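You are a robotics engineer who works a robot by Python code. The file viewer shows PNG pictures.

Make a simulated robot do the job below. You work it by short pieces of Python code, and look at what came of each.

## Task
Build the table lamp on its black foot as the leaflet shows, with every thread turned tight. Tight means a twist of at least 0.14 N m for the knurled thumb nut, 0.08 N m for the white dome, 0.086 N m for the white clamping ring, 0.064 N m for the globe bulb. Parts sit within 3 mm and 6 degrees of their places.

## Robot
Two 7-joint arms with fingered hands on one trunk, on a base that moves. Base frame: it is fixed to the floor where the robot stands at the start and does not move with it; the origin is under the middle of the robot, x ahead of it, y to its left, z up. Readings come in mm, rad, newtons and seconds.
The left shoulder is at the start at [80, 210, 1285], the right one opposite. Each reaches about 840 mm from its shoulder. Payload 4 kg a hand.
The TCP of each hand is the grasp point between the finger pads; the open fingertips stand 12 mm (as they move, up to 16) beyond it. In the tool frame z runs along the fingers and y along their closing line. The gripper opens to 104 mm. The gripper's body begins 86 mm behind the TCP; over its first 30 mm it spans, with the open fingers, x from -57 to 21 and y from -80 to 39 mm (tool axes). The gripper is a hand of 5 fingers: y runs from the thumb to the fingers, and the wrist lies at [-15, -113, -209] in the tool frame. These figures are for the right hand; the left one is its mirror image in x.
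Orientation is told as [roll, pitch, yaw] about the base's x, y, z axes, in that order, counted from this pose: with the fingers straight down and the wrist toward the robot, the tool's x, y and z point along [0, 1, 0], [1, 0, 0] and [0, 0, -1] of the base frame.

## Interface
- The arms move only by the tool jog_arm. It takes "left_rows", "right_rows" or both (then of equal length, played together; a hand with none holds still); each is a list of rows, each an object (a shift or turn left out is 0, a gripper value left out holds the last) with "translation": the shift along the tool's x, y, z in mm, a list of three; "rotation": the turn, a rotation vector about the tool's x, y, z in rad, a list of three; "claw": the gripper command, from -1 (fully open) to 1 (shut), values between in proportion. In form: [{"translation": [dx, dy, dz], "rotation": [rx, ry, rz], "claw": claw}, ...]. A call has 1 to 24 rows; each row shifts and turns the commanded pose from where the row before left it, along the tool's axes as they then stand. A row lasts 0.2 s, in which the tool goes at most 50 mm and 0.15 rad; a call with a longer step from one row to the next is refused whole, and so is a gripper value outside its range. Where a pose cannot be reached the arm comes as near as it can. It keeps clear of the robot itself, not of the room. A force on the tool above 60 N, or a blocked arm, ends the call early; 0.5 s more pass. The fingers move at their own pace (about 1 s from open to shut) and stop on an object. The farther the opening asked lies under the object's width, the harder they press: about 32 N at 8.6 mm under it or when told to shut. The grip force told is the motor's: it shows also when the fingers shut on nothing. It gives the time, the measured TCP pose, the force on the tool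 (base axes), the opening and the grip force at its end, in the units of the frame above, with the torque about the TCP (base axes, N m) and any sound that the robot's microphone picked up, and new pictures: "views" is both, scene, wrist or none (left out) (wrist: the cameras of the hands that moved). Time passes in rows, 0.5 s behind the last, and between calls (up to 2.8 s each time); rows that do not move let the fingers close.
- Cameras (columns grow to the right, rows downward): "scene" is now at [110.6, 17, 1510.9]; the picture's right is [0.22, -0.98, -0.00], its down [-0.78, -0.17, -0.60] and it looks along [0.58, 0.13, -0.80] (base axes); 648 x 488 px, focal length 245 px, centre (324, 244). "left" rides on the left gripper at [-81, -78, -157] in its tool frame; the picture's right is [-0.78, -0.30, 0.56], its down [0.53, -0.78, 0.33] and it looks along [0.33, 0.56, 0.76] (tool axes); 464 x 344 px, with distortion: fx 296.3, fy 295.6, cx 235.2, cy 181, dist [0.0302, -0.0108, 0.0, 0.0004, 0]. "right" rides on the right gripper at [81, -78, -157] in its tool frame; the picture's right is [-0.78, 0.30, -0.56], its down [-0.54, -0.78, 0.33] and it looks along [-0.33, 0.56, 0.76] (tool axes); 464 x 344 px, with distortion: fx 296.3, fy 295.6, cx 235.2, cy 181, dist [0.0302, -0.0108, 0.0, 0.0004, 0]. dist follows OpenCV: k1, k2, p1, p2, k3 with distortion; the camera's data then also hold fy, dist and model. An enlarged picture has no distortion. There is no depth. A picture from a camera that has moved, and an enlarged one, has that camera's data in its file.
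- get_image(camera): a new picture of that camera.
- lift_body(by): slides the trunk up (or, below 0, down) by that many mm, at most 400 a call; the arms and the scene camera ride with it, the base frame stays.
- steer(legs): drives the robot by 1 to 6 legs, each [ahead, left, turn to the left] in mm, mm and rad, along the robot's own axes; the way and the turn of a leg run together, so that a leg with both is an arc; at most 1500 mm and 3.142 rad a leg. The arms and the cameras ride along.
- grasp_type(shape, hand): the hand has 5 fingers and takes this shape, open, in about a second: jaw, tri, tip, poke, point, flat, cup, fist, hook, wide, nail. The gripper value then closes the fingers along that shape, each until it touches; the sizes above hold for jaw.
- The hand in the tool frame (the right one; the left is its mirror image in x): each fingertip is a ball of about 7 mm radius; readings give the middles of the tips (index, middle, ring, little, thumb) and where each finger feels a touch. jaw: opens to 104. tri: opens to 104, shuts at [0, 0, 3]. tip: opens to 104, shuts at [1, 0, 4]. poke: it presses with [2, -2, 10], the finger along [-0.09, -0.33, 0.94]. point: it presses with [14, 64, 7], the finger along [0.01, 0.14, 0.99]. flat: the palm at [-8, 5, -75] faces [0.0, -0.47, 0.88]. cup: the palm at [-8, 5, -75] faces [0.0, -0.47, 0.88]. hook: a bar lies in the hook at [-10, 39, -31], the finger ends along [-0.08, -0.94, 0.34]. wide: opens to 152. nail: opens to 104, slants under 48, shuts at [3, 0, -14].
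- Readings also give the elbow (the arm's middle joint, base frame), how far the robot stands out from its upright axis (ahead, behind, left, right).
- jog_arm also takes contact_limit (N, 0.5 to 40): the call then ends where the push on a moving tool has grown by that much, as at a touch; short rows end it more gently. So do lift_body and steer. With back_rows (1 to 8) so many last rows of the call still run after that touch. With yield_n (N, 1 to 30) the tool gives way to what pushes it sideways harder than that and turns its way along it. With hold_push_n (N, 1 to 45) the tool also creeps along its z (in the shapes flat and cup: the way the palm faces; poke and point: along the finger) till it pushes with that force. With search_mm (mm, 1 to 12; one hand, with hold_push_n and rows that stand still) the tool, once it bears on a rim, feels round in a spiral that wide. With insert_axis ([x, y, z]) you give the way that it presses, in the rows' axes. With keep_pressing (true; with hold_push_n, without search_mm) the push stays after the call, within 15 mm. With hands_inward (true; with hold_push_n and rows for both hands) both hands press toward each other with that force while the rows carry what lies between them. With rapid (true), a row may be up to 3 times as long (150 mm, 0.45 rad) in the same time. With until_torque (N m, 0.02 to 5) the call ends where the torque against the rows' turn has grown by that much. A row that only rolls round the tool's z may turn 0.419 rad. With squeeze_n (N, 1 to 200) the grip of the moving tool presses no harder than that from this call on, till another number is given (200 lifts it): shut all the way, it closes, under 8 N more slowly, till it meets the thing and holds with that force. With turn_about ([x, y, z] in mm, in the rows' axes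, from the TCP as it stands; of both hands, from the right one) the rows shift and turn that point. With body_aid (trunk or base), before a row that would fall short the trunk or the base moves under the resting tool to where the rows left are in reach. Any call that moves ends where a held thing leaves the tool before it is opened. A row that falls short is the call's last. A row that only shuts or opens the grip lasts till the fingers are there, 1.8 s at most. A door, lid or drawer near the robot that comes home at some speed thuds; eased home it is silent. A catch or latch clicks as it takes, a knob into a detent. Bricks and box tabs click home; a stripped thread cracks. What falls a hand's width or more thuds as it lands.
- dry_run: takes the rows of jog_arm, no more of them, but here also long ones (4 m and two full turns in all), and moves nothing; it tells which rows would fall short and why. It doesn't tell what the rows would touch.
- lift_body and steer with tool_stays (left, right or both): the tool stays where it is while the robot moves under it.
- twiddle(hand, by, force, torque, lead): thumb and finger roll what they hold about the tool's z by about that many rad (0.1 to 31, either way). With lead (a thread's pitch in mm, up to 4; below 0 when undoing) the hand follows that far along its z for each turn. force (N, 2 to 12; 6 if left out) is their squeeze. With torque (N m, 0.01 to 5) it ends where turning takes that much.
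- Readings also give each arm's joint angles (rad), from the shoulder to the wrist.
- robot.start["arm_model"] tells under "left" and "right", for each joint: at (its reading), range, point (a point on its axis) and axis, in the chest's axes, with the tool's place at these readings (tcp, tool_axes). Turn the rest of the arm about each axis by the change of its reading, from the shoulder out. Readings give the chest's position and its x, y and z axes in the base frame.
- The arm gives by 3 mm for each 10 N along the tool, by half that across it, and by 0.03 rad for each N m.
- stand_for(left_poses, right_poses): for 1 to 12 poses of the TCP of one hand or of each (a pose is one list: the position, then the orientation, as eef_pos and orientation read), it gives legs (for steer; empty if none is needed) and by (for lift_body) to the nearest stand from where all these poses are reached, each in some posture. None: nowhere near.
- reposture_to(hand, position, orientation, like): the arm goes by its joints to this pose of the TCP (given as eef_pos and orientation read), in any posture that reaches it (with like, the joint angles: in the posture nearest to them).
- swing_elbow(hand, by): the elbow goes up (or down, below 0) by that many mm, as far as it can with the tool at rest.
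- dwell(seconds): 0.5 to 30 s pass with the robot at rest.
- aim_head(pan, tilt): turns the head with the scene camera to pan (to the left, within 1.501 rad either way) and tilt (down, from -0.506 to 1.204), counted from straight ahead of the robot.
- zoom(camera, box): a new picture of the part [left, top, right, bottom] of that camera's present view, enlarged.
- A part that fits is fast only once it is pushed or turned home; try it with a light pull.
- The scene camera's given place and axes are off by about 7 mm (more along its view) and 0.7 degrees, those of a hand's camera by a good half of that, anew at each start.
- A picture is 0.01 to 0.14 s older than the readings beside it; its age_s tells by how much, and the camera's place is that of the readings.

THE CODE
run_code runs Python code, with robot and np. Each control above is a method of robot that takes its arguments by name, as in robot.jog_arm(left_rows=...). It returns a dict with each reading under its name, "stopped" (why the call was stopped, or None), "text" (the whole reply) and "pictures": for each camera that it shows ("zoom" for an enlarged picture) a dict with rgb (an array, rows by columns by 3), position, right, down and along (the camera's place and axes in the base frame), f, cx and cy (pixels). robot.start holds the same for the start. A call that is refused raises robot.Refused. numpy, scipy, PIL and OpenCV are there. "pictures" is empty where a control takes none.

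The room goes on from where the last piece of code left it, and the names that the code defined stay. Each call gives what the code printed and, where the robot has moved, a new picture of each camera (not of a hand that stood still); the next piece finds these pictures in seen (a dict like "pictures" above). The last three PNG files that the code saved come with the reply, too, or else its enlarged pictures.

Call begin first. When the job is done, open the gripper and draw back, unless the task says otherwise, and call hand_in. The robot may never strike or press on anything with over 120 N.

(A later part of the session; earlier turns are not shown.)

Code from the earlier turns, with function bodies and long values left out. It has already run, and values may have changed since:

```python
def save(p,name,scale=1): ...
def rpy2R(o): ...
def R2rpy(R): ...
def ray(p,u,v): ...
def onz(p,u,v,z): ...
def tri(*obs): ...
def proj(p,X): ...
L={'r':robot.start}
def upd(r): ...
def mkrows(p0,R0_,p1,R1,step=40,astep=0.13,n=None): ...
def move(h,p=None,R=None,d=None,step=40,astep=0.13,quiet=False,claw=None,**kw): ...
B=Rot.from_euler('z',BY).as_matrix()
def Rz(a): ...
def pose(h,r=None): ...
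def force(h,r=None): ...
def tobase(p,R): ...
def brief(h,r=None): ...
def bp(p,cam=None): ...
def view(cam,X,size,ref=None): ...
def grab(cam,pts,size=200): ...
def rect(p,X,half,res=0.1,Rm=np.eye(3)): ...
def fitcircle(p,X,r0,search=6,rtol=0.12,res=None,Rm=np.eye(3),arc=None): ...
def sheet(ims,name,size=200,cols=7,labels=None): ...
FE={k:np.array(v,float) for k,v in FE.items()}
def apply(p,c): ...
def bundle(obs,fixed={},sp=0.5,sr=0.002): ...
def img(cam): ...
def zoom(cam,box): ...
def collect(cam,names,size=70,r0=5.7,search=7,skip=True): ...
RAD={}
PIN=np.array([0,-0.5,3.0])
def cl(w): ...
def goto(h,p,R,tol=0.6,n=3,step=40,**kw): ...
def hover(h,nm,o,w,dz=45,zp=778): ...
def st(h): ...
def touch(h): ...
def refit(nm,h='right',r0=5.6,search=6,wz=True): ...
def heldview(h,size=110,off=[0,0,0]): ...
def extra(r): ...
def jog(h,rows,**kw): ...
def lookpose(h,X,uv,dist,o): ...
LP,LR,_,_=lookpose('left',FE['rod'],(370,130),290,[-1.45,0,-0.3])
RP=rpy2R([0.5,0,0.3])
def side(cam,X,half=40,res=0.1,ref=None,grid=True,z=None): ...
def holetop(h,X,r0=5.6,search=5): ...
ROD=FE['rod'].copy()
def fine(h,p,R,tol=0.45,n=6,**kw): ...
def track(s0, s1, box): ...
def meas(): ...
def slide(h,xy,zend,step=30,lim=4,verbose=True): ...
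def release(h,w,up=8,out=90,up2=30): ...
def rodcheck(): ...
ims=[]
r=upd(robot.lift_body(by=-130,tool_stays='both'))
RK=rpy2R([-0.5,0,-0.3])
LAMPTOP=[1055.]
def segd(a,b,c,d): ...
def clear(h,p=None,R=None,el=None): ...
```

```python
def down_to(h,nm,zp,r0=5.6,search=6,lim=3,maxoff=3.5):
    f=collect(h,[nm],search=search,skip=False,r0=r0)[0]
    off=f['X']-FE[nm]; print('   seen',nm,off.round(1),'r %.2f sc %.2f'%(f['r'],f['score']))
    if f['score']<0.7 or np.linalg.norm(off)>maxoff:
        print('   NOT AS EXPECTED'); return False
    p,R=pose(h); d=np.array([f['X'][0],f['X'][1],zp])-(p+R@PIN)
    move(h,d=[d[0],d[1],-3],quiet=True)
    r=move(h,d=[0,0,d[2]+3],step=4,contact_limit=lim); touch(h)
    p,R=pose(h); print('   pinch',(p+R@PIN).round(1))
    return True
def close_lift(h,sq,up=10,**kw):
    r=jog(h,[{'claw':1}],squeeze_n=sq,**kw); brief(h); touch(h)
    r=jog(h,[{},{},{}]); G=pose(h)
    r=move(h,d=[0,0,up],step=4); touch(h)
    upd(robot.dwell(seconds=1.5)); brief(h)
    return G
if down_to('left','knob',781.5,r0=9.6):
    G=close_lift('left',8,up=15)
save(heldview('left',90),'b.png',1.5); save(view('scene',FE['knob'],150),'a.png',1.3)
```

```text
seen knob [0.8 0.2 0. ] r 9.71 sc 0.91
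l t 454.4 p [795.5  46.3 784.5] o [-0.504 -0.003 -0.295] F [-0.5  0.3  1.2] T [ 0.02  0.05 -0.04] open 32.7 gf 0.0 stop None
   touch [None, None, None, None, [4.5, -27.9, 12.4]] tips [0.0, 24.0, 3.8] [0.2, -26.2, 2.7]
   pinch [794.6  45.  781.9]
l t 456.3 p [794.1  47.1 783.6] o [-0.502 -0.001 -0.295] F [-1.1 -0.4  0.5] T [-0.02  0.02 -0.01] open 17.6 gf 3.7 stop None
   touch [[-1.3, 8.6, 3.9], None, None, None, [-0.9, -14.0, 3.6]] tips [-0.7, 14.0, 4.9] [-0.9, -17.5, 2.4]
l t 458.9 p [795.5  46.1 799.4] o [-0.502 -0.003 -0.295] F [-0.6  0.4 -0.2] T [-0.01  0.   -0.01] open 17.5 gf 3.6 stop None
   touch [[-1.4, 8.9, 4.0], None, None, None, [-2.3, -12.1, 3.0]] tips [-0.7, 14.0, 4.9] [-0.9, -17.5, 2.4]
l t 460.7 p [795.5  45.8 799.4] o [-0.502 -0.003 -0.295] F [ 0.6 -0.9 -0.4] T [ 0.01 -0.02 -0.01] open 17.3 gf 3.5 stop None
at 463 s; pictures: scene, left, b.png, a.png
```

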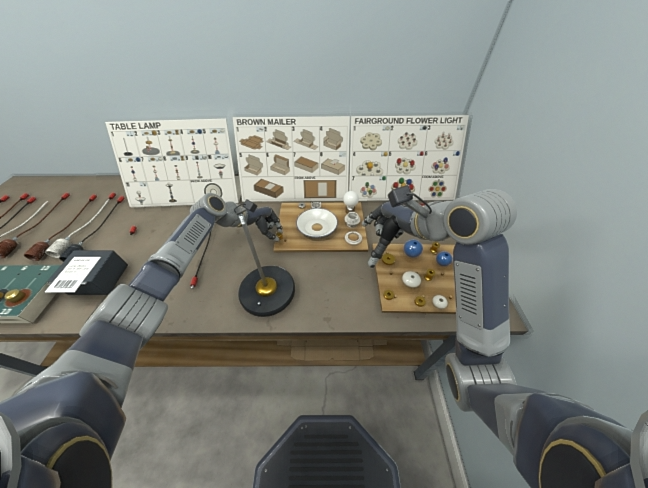

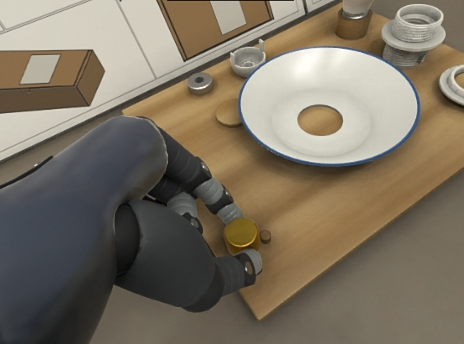

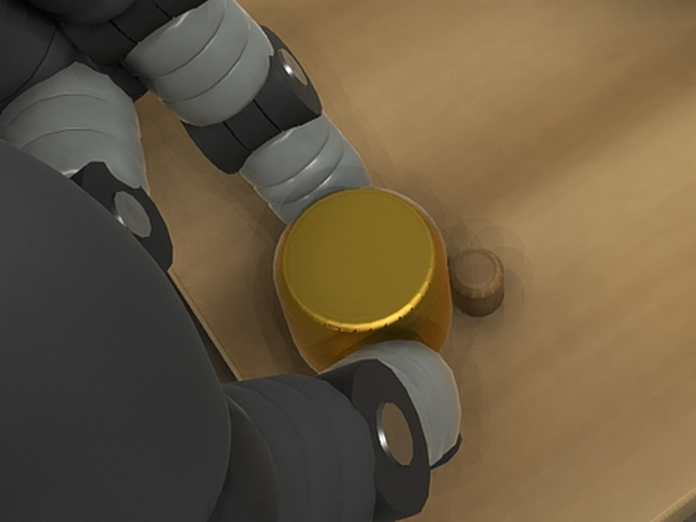

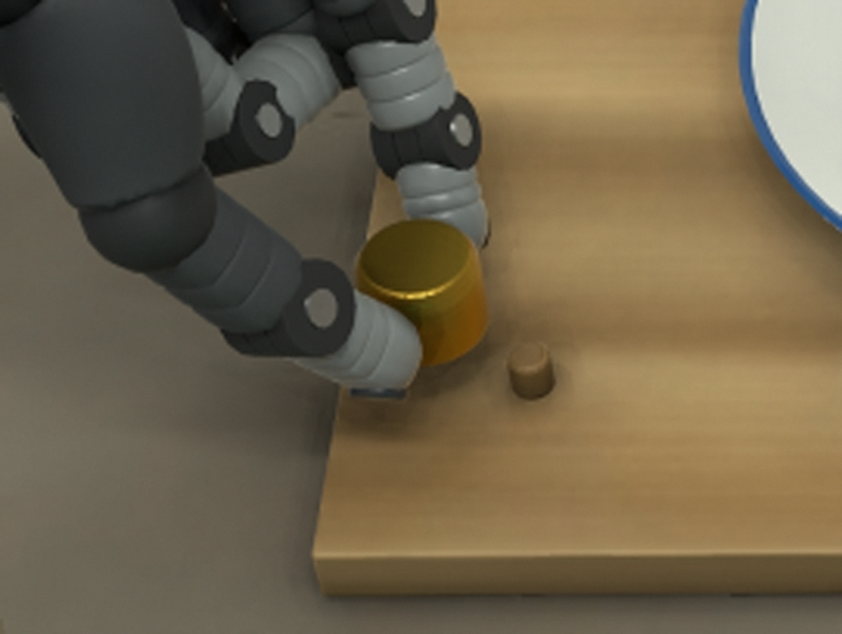

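```python
move('left',d=[0,0,40],step=15,quiet=True)
move('left',p=[770,200,900],R=RK,step=25); clear('left')
move('left',p=[580,230,950],R=[-0.5,0,0.4],step=25); clear('left')
RS=rpy2R([-0.5,0,1.0])
move('left',p=[530,130,1000],R=RS,step=25); clear('left'); touch('left')
p,R=pose('left'); K=p+R@PIN
pr,Rr,cam,d=lookpose('right',K,(100,130),300,[1.7,0,0.3]); print(pr,cam,d,'wrist',pr+Rr@[-15,-113,-209])
print(robot.dry_run(right_rows=mkrows(*pose('right'),pr,Rr,n=6))['text'].split('\n')[0])
```

```text
l t 468.5 p [771.8 196.6 896.5] o [-0.5   -0.004 -0.304] F [-0.   0.7 -0.4] T [-0.02 -0.   -0.01] open 17.3 gf 3.2 stop None
   clr rod: forearm 209 wrist 216 cam 159 palm 215 | elbow [ 395.  303. 1035.] wrist [ 697.  339. 1072.] q [ 0.71  1.2  -0.91  0.69  1.53 -1.27 -0.4 ]
l t 471.2 p [579.4 231.8 951.4] o [-0.503  0.003  0.408] F [0.6 0.2 0. ] T [-0.04  0.03  0.  ] open 14.1 gf 3.4 stop None
   clr rod: forearm 242 wrist 205 cam 165 palm 184 | elbow [187. 326. 947.] wrist [ 431.  292. 1128.] q [ 1.54  0.83 -1.12  1.99  1.   -1.38  0.68]
l t 473.4 p [ 529.   130.3 1001.9] o [-0.494 -0.005  0.996] F [-0.2 -0.2 -0.8] T [-0.    0.02  0.  ] open 15.9 gf 3.4 stop None
   clr rod: forearm 211 wrist 161 cam 154 palm 119 | elbow [ 320.  363. 1046.] wrist [ 373.   96. 1178.] q [ 1.05  1.22 -1.28  2.43  0.66 -2.01  2.09]
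   touch [[-2.4, 9.0, 3.4], None, None, None, [-2.0, -13.0, 2.8]] tips [-0.9, 12.9, 3.7] [-0.9, -17.5, 2.4]
[490.206  18.081 873.621] [ 462.842 -156.297  935.49 ] [0.223 0.951 0.213] wrist [ 442.931 -211.467  831.818]
every row is in reach
at 474 s; pictures: scene, left
```

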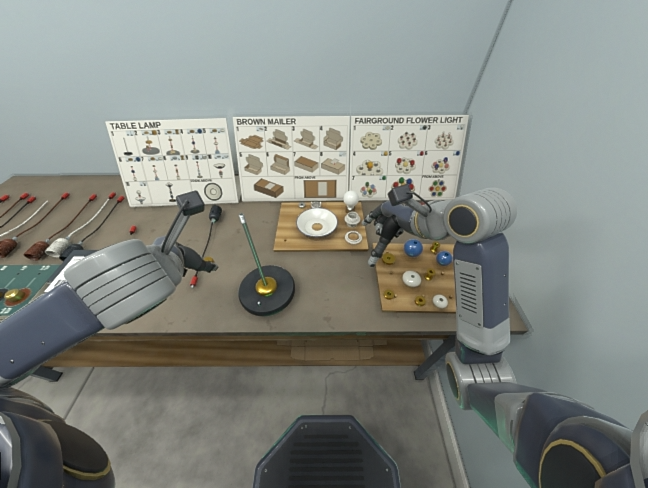

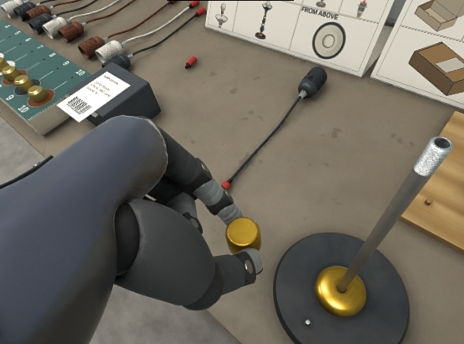

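```python
a=heldview('left',90)
r=upd(robot.lift_body(by=130,tool_stays='both')); extra(r); brief('left'); touch('left'); clear('left')
b=heldview('left',90)
save(np.hstack([a['rgb'],b['rgb']]),'b.png',1.5)
p,R=pose('left'); save(view('scene',p,120),'a.png',1.3)
```

```text
l t 479.9 p [ 528.8  130.6 1001.6] o [-0.493 -0.003  0.994] F [-0.  -0.1 -0.1] T [-0.03 -0.02  0.  ] open 17.3 gf 4.0 stop None
   touch [[-0.6, 9.6, 3.5], None, None, None, [-2.1, -13.6, 2.6]] tips [-0.8, 14.3, 3.8] [-0.9, -17.5, 2.4]
   clr rod: forearm 211 wrist 161 cam 154 palm 120 | elbow [ 246.  367. 1140.] wrist [ 373.   97. 1178.] q [ 1.32  1.04 -2.    2.32  0.11 -1.6   2.22]
at 483 s; pictures: scene, b.png, a.png
```

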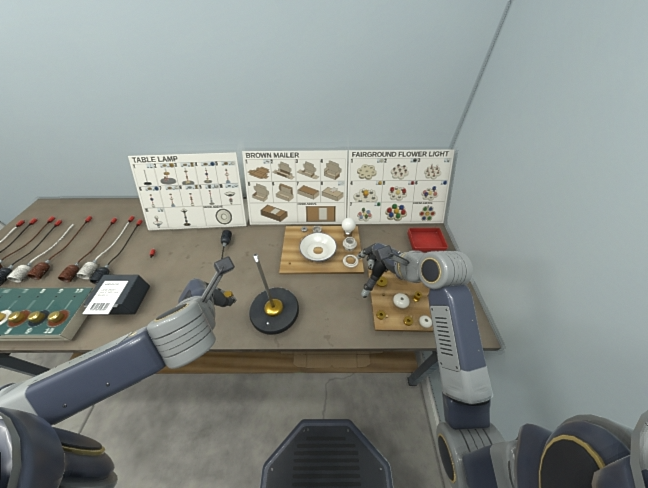

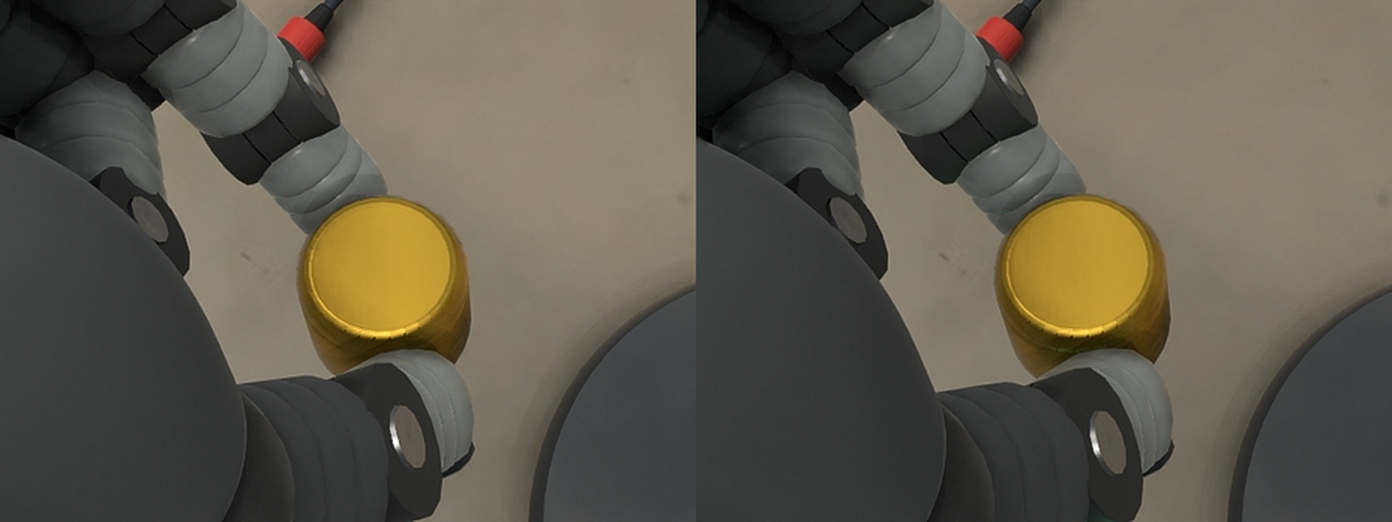

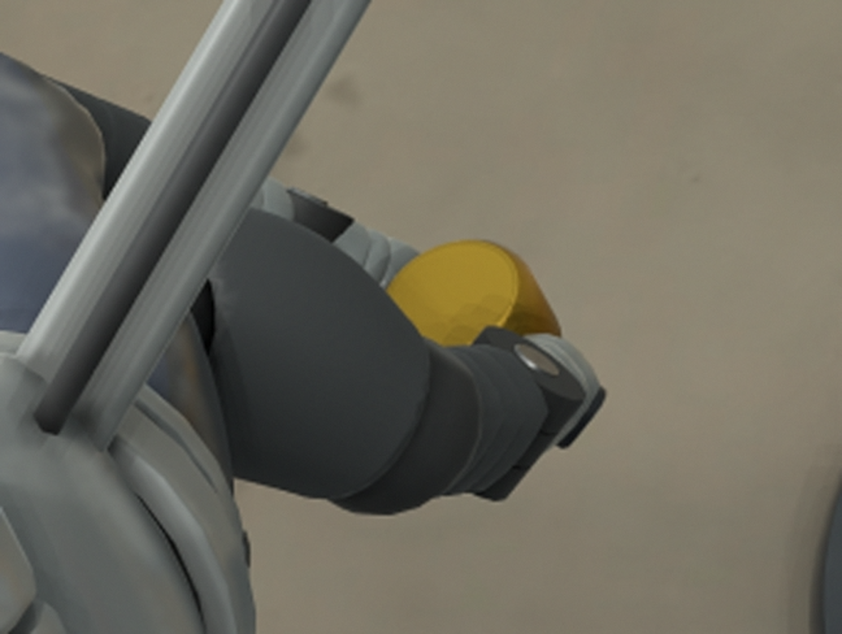

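```python
jog('right',[{'claw':0.8}])
move('left',p=[530,130,1070],R=RS,step=20)
p,R=pose('left'); K=p+R@PIN
pr,Rr,cam,d=lookpose('right',K,(60,110),300,[1.45,0,0.3]); print(pr,cam,d,'wrist',pr+Rr@[-15,-113,-209])
print(robot.dry_run(right_rows=mkrows(*pose('right'),pr,Rr,n=6))['text'].split('\n')[0])
```

```text
l t 488.6 p [ 528.4  129.3 1068.6] o [-0.503  0.003  0.997] F [-0.1 -0.3 -0.6] T [ 0.    0.01 -0.02] open 17.3 gf 3.6 stop None
[504.116  -9.221 933.709] [ 470.773 -164.269 1032.869] [0.195 0.975 0.11 ] wrist [ 458.011 -242.552  944.004]
every row is in reach
at 489 s; pictures: scene, right, left
```

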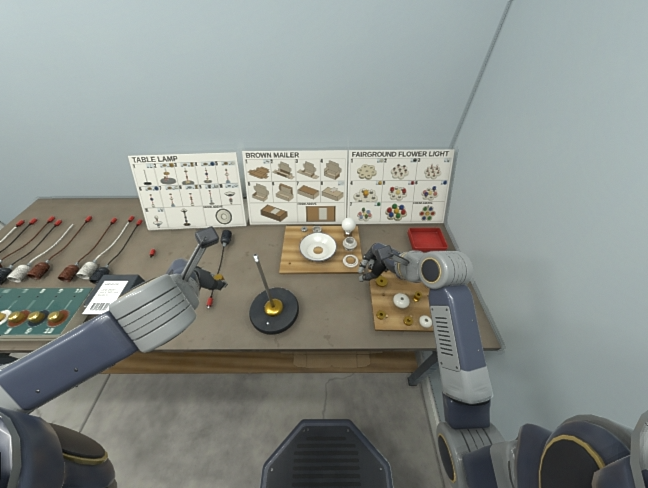

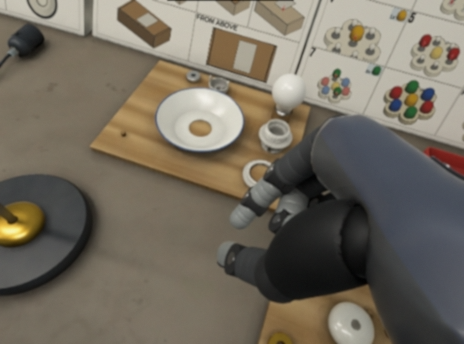

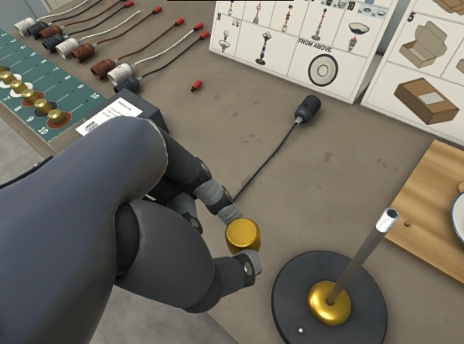

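```python
move('right',p=[540,-30,925],R=[1.6,0,0.3],step=30); clear('right')
p,R=pose('left'); K=p+R@PIN
z=view('right',K,60); save(z,'b.png',1.5); print(z['position'])
s1=side('right',K,25,res=0.06); save(s1['im'],'a.png'); print(K,s1['e'])
```

```text
r t 490.8 p [540.2 -31.9 923.1] o [ 1.598 -0.002  0.301] F [-0.4  1.5  0. ] T [ 0.04  0.   -0.08] open 7.9 gf 0.1 stop None
   clr rod: forearm 291 wrist 229 cam 254 palm 155 | elbow [ 207. -325.  985.] wrist [ 494. -265.  902.] q [ 0.25  0.12 -0.48  1.12  1.86 -1.07 -0.4 ]
[ 510.329 -197.436  998.64 ]
[ 529.648  128.273 1065.973] [ 0.998 -0.059  0.   ]
at 491 s; pictures: scene, right, b.png, a.png
```

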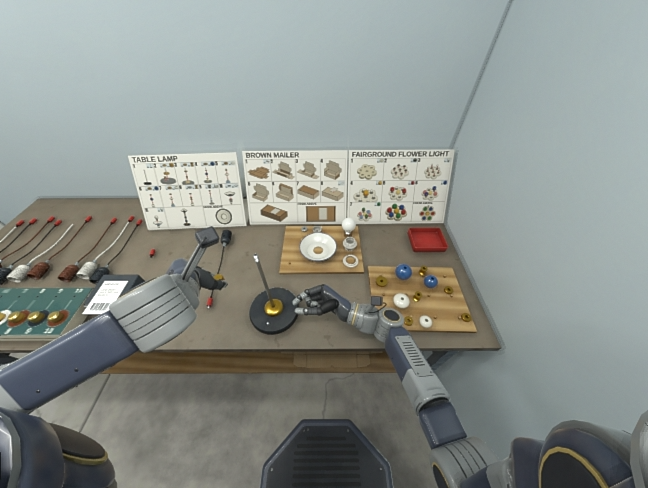

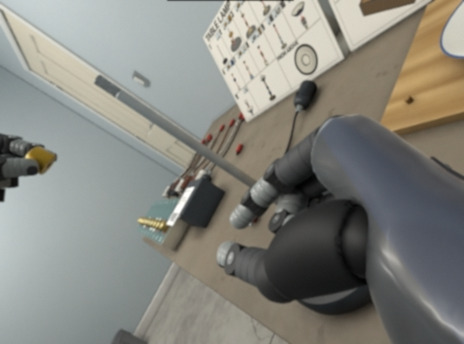

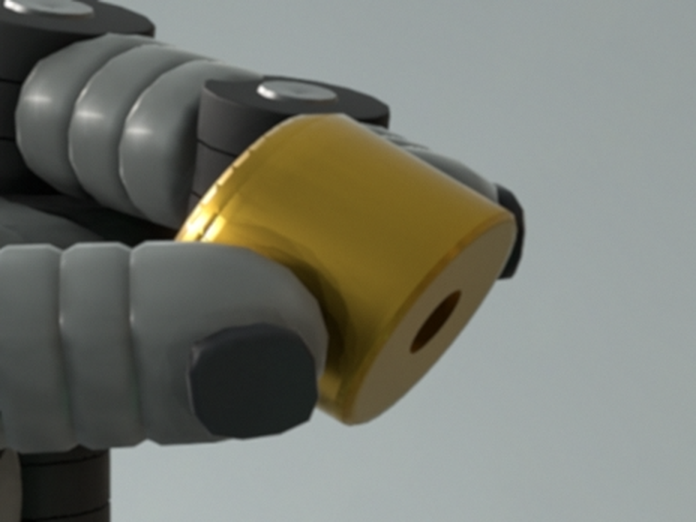

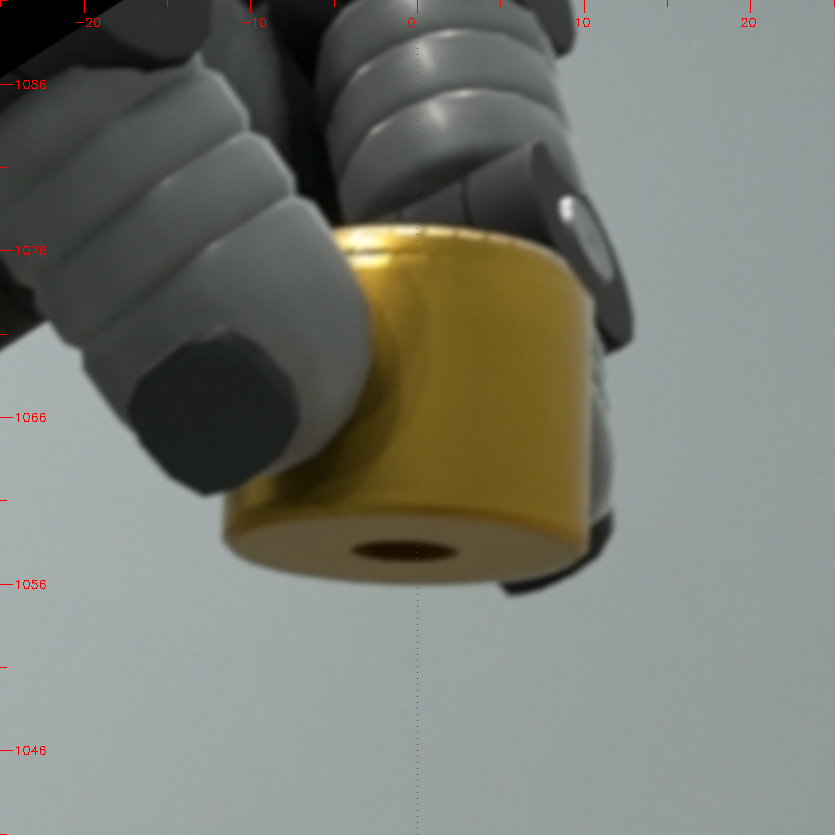

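```python
p,R=pose('left')
f=fitcircle(view('left',K,60),[K[0],K[1],K[2]+10],9.6,search=5); print(f['X']-K,f['r'],f['score'])
KB=R.T@(f['X']-[0,0,18]-p); print('knob bottom in tool',KB)
ST=FE['stud'].copy()
pr,Rr,cam,d=lookpose('right',ST,(100,130),320,[0.95,0,0.3]); print(pr,cam,d,'wrist',pr+Rr@[-15,-113,-209])
move('right',p=[540,-90,925],R=[1.2,0,0.3],step=30,quiet=True)
move('right',p=pr,R=Rr,step=25); clear('right')
move('left',p=[530,110,860],R=RS,step=25); clear('left')
tg=ST+[0,0,20]-RS@KB
move('left',p=tg,R=RS,step=12); clear('left'); touch('left')
s1=side('right',ST+[0,0,10],30,res=0.075); save(s1['im'],'a.png'); save(heldview('left',100),'b.png',1.5)
```

```text
[ 0.329 -4.467 10.   ] 9.223141364256234 0.975247859954834
knob bottom in tool [ 1.495 -4.049 11.321]
[ 524.184 -113.628  772.936] [ 471.789 -207.089  926.246] [ 0.247  0.874 -0.419] wrist [ 469.049 -317.768  882.306]
r t 494.3 p [ 526.2 -112.1  776.4] o [ 0.951 -0.008  0.3  ] F [-0.2  2.   6. ] T [-0.33 -0.22  0.05] open 7.9 gf 0.1 stop None
   clr rod: forearm 348 wrist 293 cam 283 palm 229 | elbow [ 184. -312.  984.] wrist [ 470. -317.  885.] q [ 0.39  0.04 -0.39  1.13  1.26 -1.02 -0.62]
l t 497.3 p [533.2 112.  858.5] o [-0.504 -0.002  1.004] F [-0.3 -0.2 -0.4] T [-0.03  0.    0.  ] open 17.3 gf 4.2 stop None
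   clr rod: forearm 175 wrist 138 cam 95 palm 105 | elbow [ 249.  340. 1099.] wrist [ 376.   78. 1034.] q [ 1.3   0.86 -2.36  1.93 -0.23 -1.35  2.49]
l t 498.7 p [548.8  78.9 823.1] o [-0.494  0.002  1.003] F [0.1 0.3 0.7] T [ 0.02 -0.01  0.  ] open 17.3 gf 3.7 stop None
   clr rod: forearm 158 wrist 117 cam 88 palm 77 | elbow [ 266.  307. 1070.] wrist [ 394.   44. 1000.] q [ 1.18  0.72 -2.28  1.77 -0.26 -1.35  2.48]
   touch [[-2.0, 9.2, 3.4], None, None, None, [-1.7, -12.2, 3.2]] tips [-1.0, 13.4, 3.7] [-0.9, -17.5, 2.4]
at 499 s; pictures: scene, right, left, a.png, b.png
```

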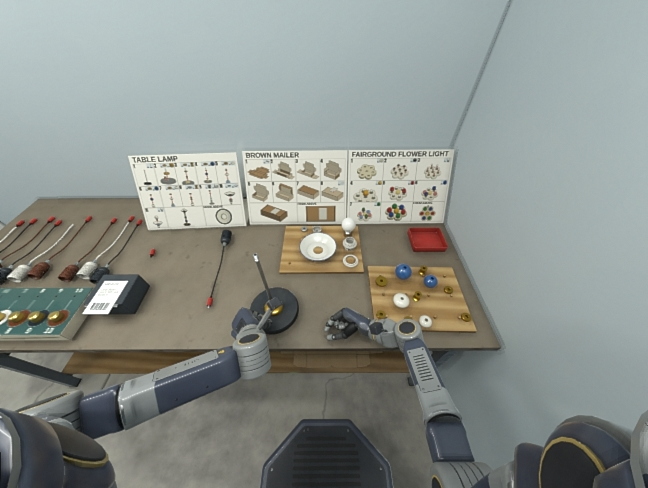

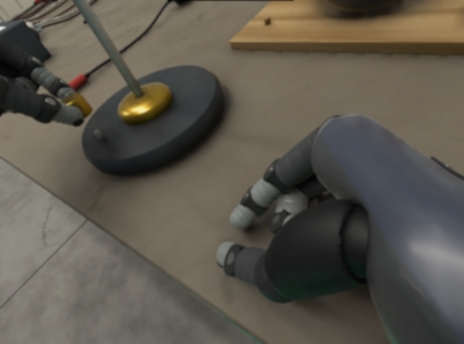

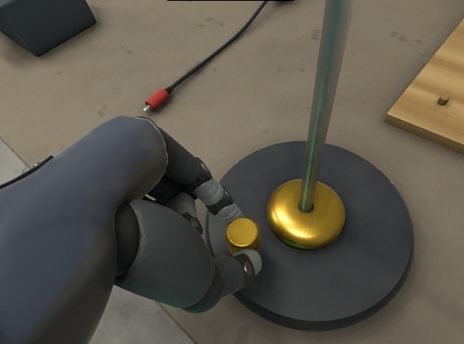

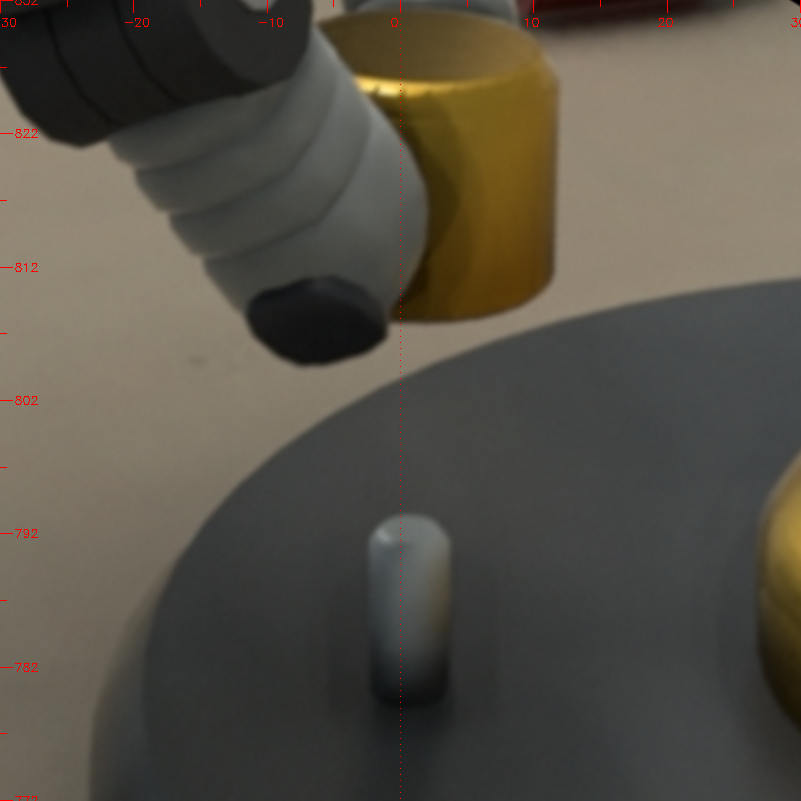

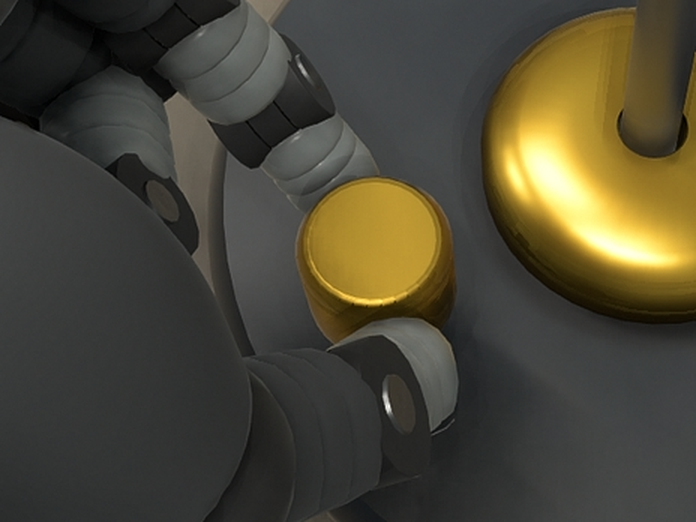

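```python
move('right',d=[0,0,25],step=10)
HP=np.array([[-50,25,-28],[-52,-12,-45],[-58,0,-65],[-58,-40,-129],[24,-40,-129],[0,0,11],[-60,-113,-209],[-15,-165,-209]],float)
_move=move
def lowest(h,p,R):
    m=np.array([1 if h=='right' else -1,1,1.]); w=L['r'][h+'_opening']/2+8
    P=np.vstack([HP*m,[[0,w,11],[0,-w,11]]]); return (p+P@R.T)[:,2].min()
def move(h,p=None,R=None,d=None,**kw):
    p0,Rc=pose(h); pt=np.array(p,float) if p is not None else p0+(np.array(d,float) if d is not None else 0)
    Rt=Rc if R is None else (rpy2R(R) if np.shape(R)==(3,) else R)
    lo=lowest(h,pt,Rt)
    if lo<778 and 'contact_limit' not in kw and lo<lowest(h,p0,Rc)-1.5: raise RuntimeError('too low %.0f'%lo)
    return _move(h,p=p,R=R,d=d,**kw)
# see the stud beside the knob in the left camera
move('left',d=[-16,10,0],step=8)
p,R=pose('left'); Kb=p+R@KB
z=view('left',ST+[0,0,15],70); fs=fitcircle(z,ST,2.4,search=4); fk=fitcircle(z,Kb+[0,0,18],9.5,search=4)
print('stud',fs['X'],fs['r'],fs['score'],'knob',fk['X'],fk['r'],fk['score'],'expected',Kb)
save(z,'b.png',1.5)
s1=side('right',ST+[0,0,10],35,res=0.075); save(s1['im'],'a.png'); print(s1['e'])
```

```text
r t 499.6 p [ 527.1 -113.6  797.7] o [ 0.952 -0.001  0.296] F [ 0.8 -0.2  0.4] T [ 0.03 -0.01  0.  ] open 8.3 gf 0.0 stop None
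l t 500.6 p [532.1  88.3 824.3] o [-0.494  0.004  1.001] F [-0.7 -0.6  0.6] T [-0.01  0.   -0.01] open 17.3 gf 3.9 stop None
stud [550.01   72.016 792.199] 2.220109011006692 0.9824706315994263 knob [532.776  82.926 831.64 ] 9.158597837306395 0.9901503324508667 expected [533.267  82.71  813.64 ]
[ 0.964 -0.264  0.   ]
at 501 s; pictures: scene, right, left, b.png, a.png
```

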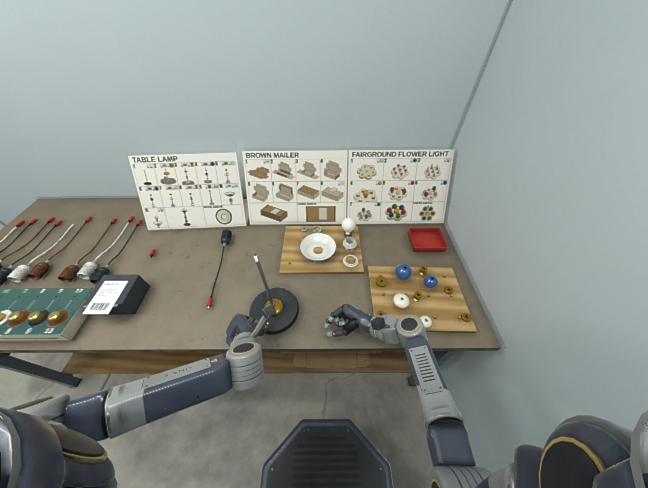

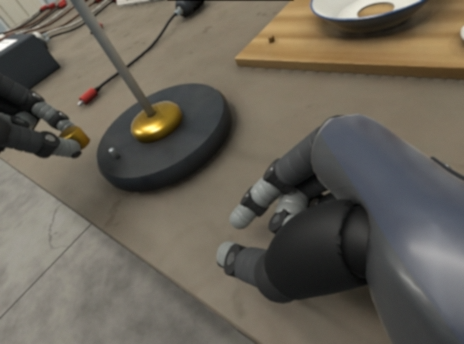

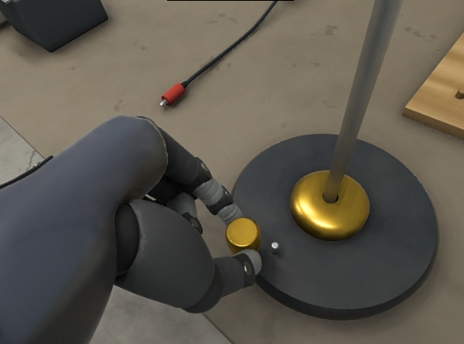

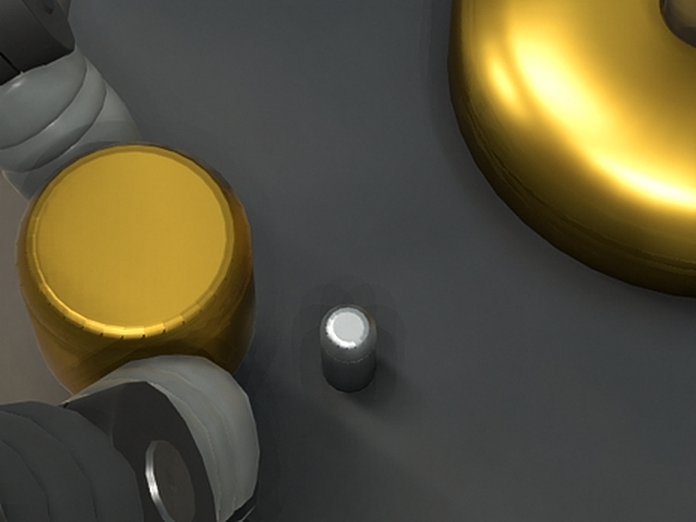

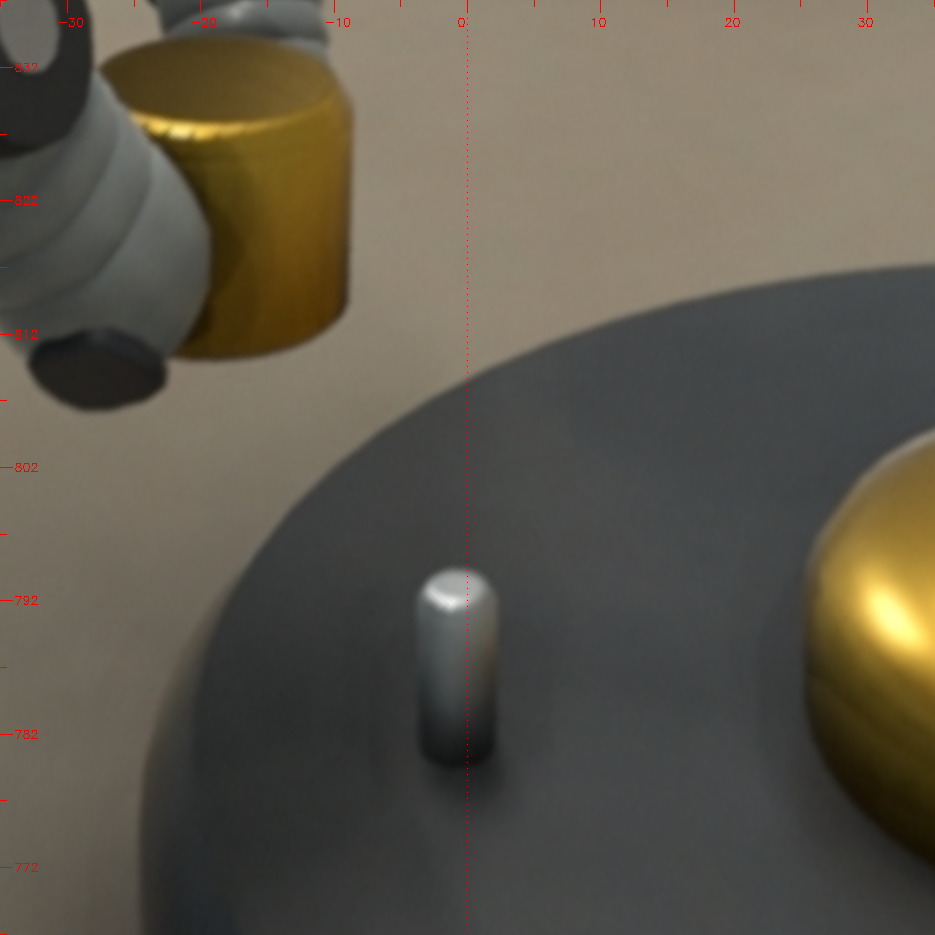

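```python
move('left',d=[17.0,-10.8,-8],step=6,quiet=True)
move('left',d=[0,0,-10],step=3,contact_limit=2)
s1=side('right',ST+[0,0,5],25,res=0.06); save(s1['im'],'a.png')
p,R=pose('left'); print(p+R@KB)
```

```text
l t 502.8 p [549.9  76.9 807.4] o [-0.494  0.004  1.003] F [-0.1  0.3  0. ] T [-0.03  0.    0.02] open 17.3 gf 3.4 stop None
[551.116  71.231 796.74 ]
at 503 s; pictures: scene, left, a.png
```

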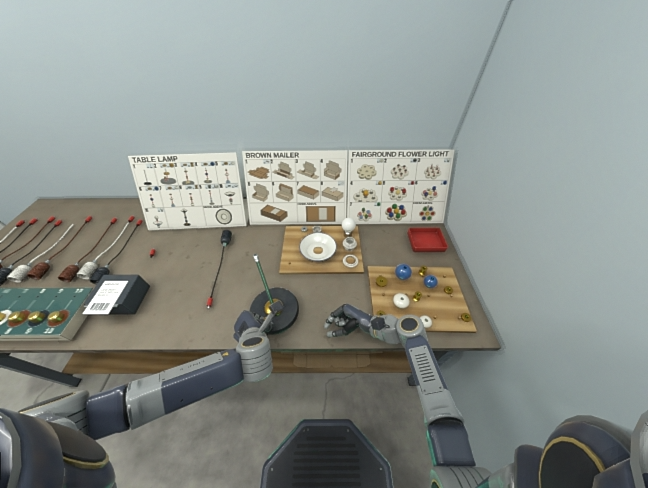

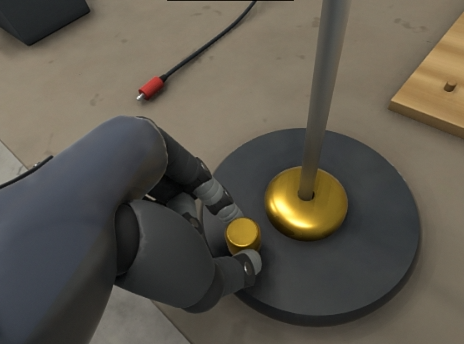

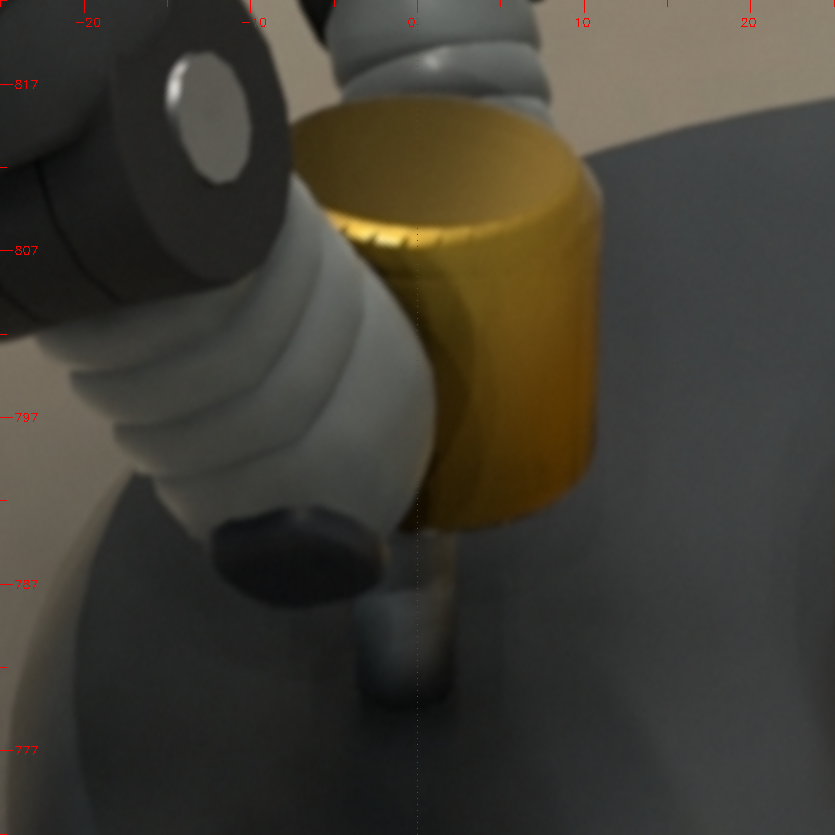

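```python
r=move('left',d=[-0.4,0.1,-1],quiet=True)
r=move('left',d=[0,0,-15],step=1.5,contact_limit=2.5); touch('left')
p,R=pose('left'); print(p+R@KB)
s1=side('right',ST+[0,0,0],25,res=0.06); save(s1['im'],'a.png')
```

```text
l t 504.9 p [549.9  77.8 798.9] o [-0.494  0.004  1.001] F [-0.7  0.1  0.3] T [-0.    0.02 -0.03] open 16.1 gf 4.8 stop stopped in row 6 (left hand): the force on the tool changed by as much as was asked; the commanded pose now lies on the row's line, as far along as the tool got
   touch [[-1.9, 9.1, 4.3], None, None, None, [-3.0, -13.5, 2.4]] tips [-1.0, 13.4, 3.7] [-2.1, -18.7, 3.0]
[551.116  72.214 788.24 ]
at 505 s; pictures: scene, left, a.png
```

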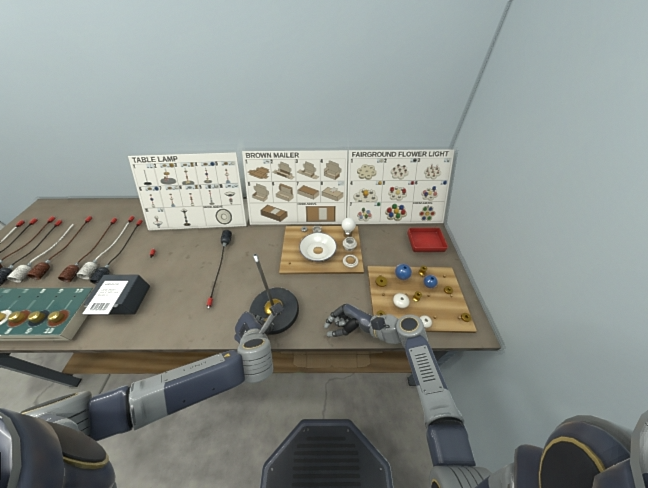

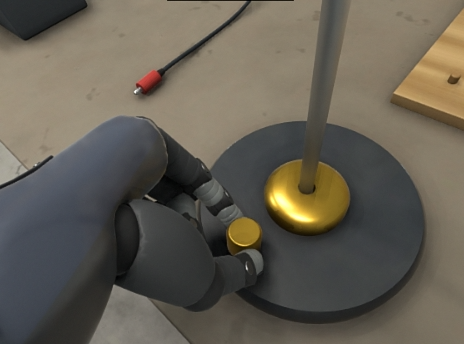

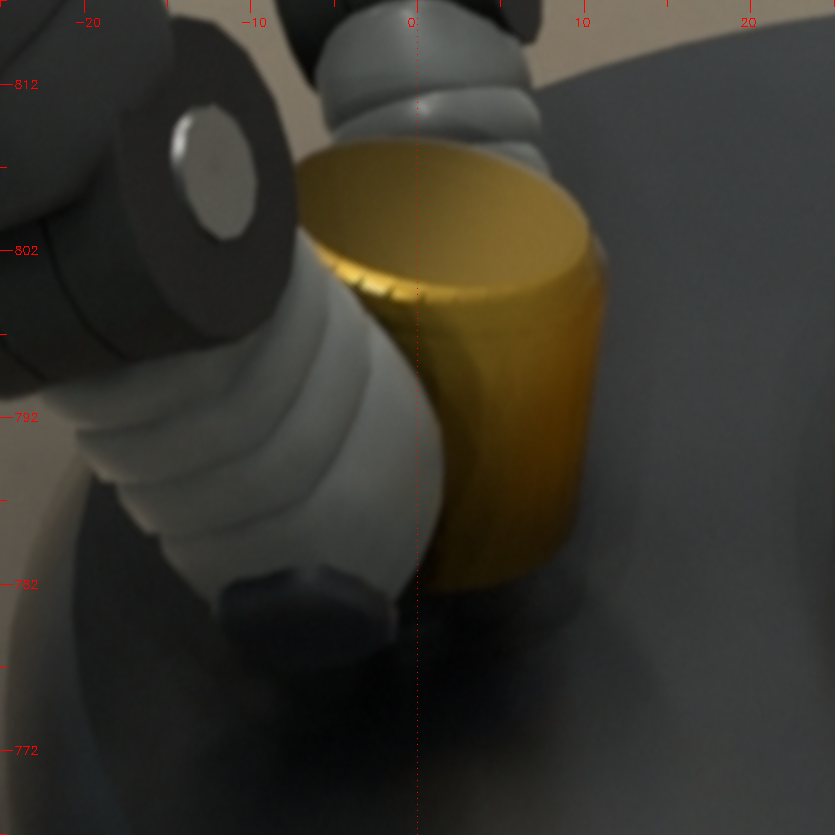

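```python
r=move('left',d=[-1.3,0.6,0],quiet=True)
r=move('left',d=[0,0,-5],step=1,contact_limit=4); touch('left')
p,R=pose('left'); print(p+R@KB)
s1=side('right',ST+[0,0,0],25,res=0.06); save(s1['im'],'a.png')
```

```text
l t 506.9 p [546.7  77.5 796.1] o [-0.496  0.003  1.001] F [-0.4 -3.3  2. ] T [-0.03 -0.01  0.02] open 15.7 gf 7.9 stop None
   touch [[-2.4, 7.7, 4.1], None, None, None, [-3.0, -14.0, 4.0]] tips [-1.1, 11.3, 3.4] [-2.1, -18.7, 3.0]
[547.886  71.833 785.444]
at 507 s; pictures: scene, left, a.png
```

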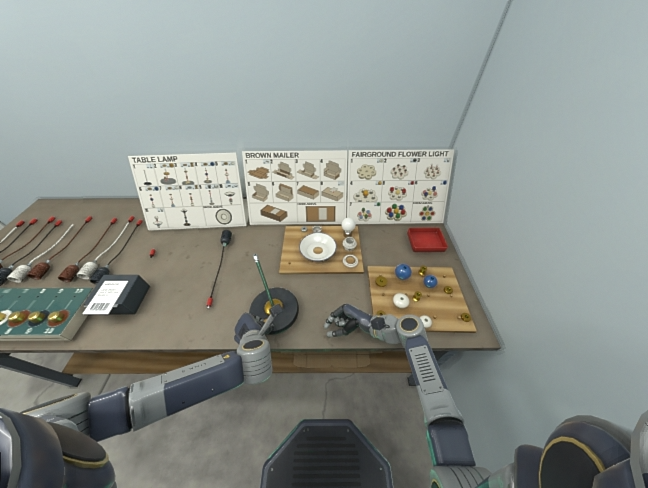

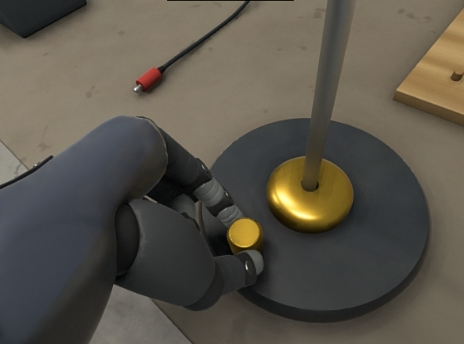

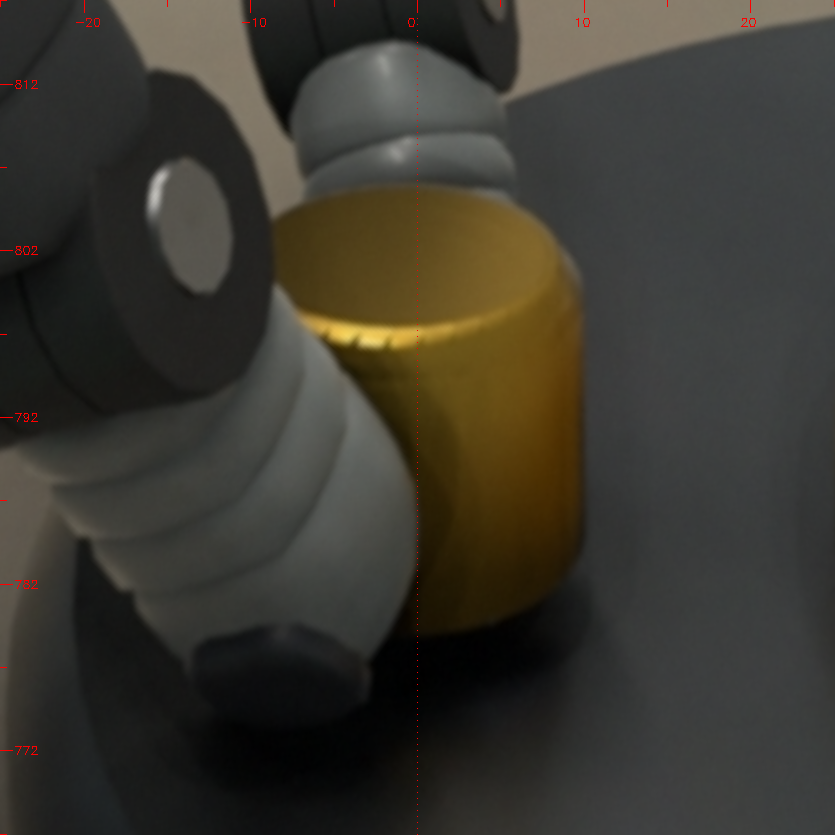

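```python
jog('left',[{'claw':cl(32)},{},{}])
move('left',d=[1.5,0,32],step=8,contact_limit=4)
s1=side('right',ST+[0,0,0],25,res=0.06); save(s1['im'],'a.png')
```

```text
l t 510.4 p [550.2  79.9 826.1] o [-0.492  0.004  1.003] F [-0.1 -0.4 -0.6] T [-0.04 -0.   -0.04] open 35.0 gf 0.0 stop None
at 510 s; pictures: scene, left, a.png
```

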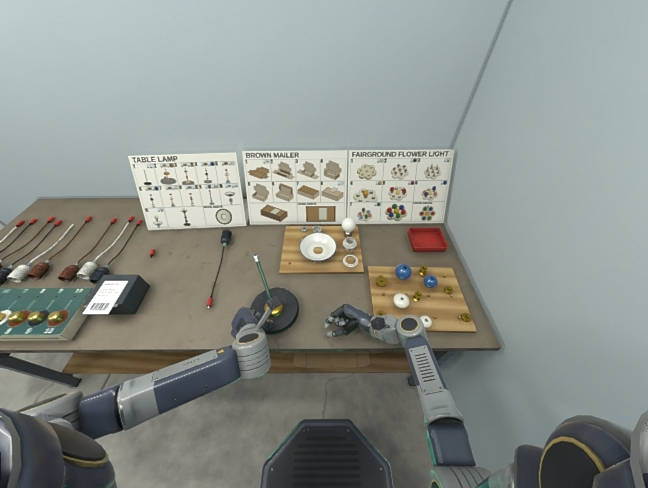

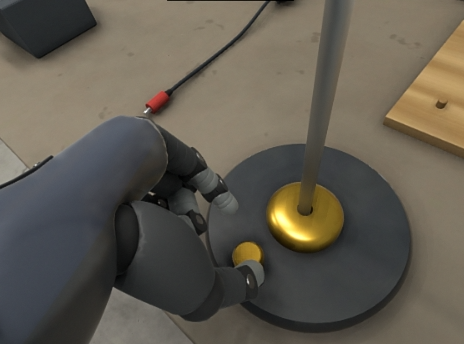

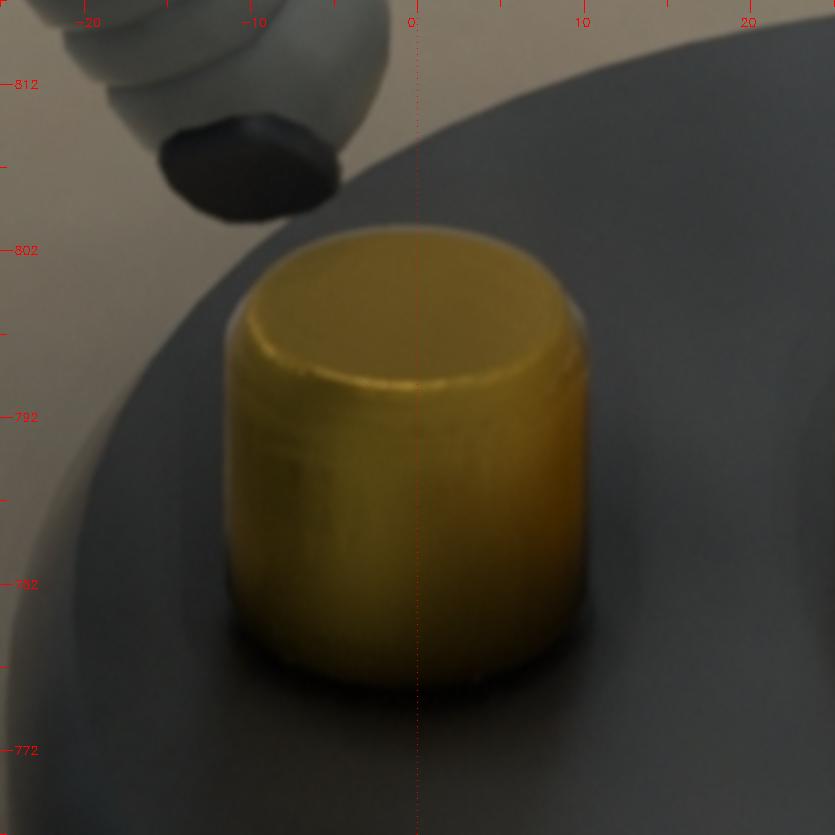

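```python
jog('left',[{'claw':0.95}])
p,R=pose('left'); tg=np.array([ST[0],ST[1],818])-R@np.array([2,-0.5,3]); move('left',p=tg,R=RS,quiet=True)
r=move('left',d=[0,0,-14],step=1.5,contact_limit=3); touch('left')
r=jog('left',[{},{},{},{},{}],hold_push_n=10,insert_axis=(RS.T@[0,0,-1]).tolist()); brief('left'); touch('left')
move('left',d=[0,0,25],step=8)
s1=side('right',ST+[0,0,0],25,res=0.06); save(s1['im'],'a.png')
move('left',p=[520,160,900],R=RS,step=25,quiet=True)
move('left',p=[560,200,960],R=[-0.9,0,0.2],quiet=True)
move('left',p=LP,R=LR); clear('left')
move('right',p=[540,-150,900],R=[0.5,0,0],step=25)
```

```text
>> heard: snap
l t 515.6 p [550.3  71.4 812.5] o [-0.502 -0.001  1.003] F [ 1.7 -0.4  3.5] T [-0.02 -0.02  0.  ] open 1.9 gf 0.1 stop stopped in row 10 (left hand): the force on the tool changed by as much as was asked; the commanded pose now lies on the row's line, as far along as the tool got
   touch [[4.0, 9.2, 11.3], None, None, None, None] tips [-1.1, 8.0, 4.4] [-0.2, -8.9, 2.3]
l t 517.1 p [551.9  70.6 811.1] o [-0.504 -0.008  1.001] F [-0.7  1.3 11.7] T [ 0.07 -0.09  0.03] open 1.9 gf 0.1 stop None
   touch [[4.4, 7.9, 10.3], None, None, None, [6.1, -10.8, 10.8]] tips [-1.3, 7.2, 3.2] [-0.1, -10.2, 2.4]
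l t 519.0 p [550.2  70.8 832.3] o [-0.502 -0.007  0.999] F [-0.1  0.3 -0.1] T [-0.01 -0.03  0.01] open 3.9 gf 0.1 stop None
l t 524.2 p [571.4 188.  959.7] o [-1.451  0.001 -0.304] F [ 0.3 -0.3 -0.1] T [-0.    0.01  0.  ] open 3.9 gf 0.1 stop None
   clr rod: forearm 313 wrist 252 cam 276 palm 182 | elbow [ 290.  363. 1156.] wrist [526. 422. 970.] q [ 1.16  1.09 -2.04  0.72 -0.06  1.49  2.41]
r t 526.3 p [ 539.7 -148.7  899.9] o [ 0.5    0.    -0.001] F [0.9 0.8 0.7] T [0.01 0.03 0.02] open 8.3 gf 0.2 stop None
at 526 s; pictures: scene, right, left, a.png
```

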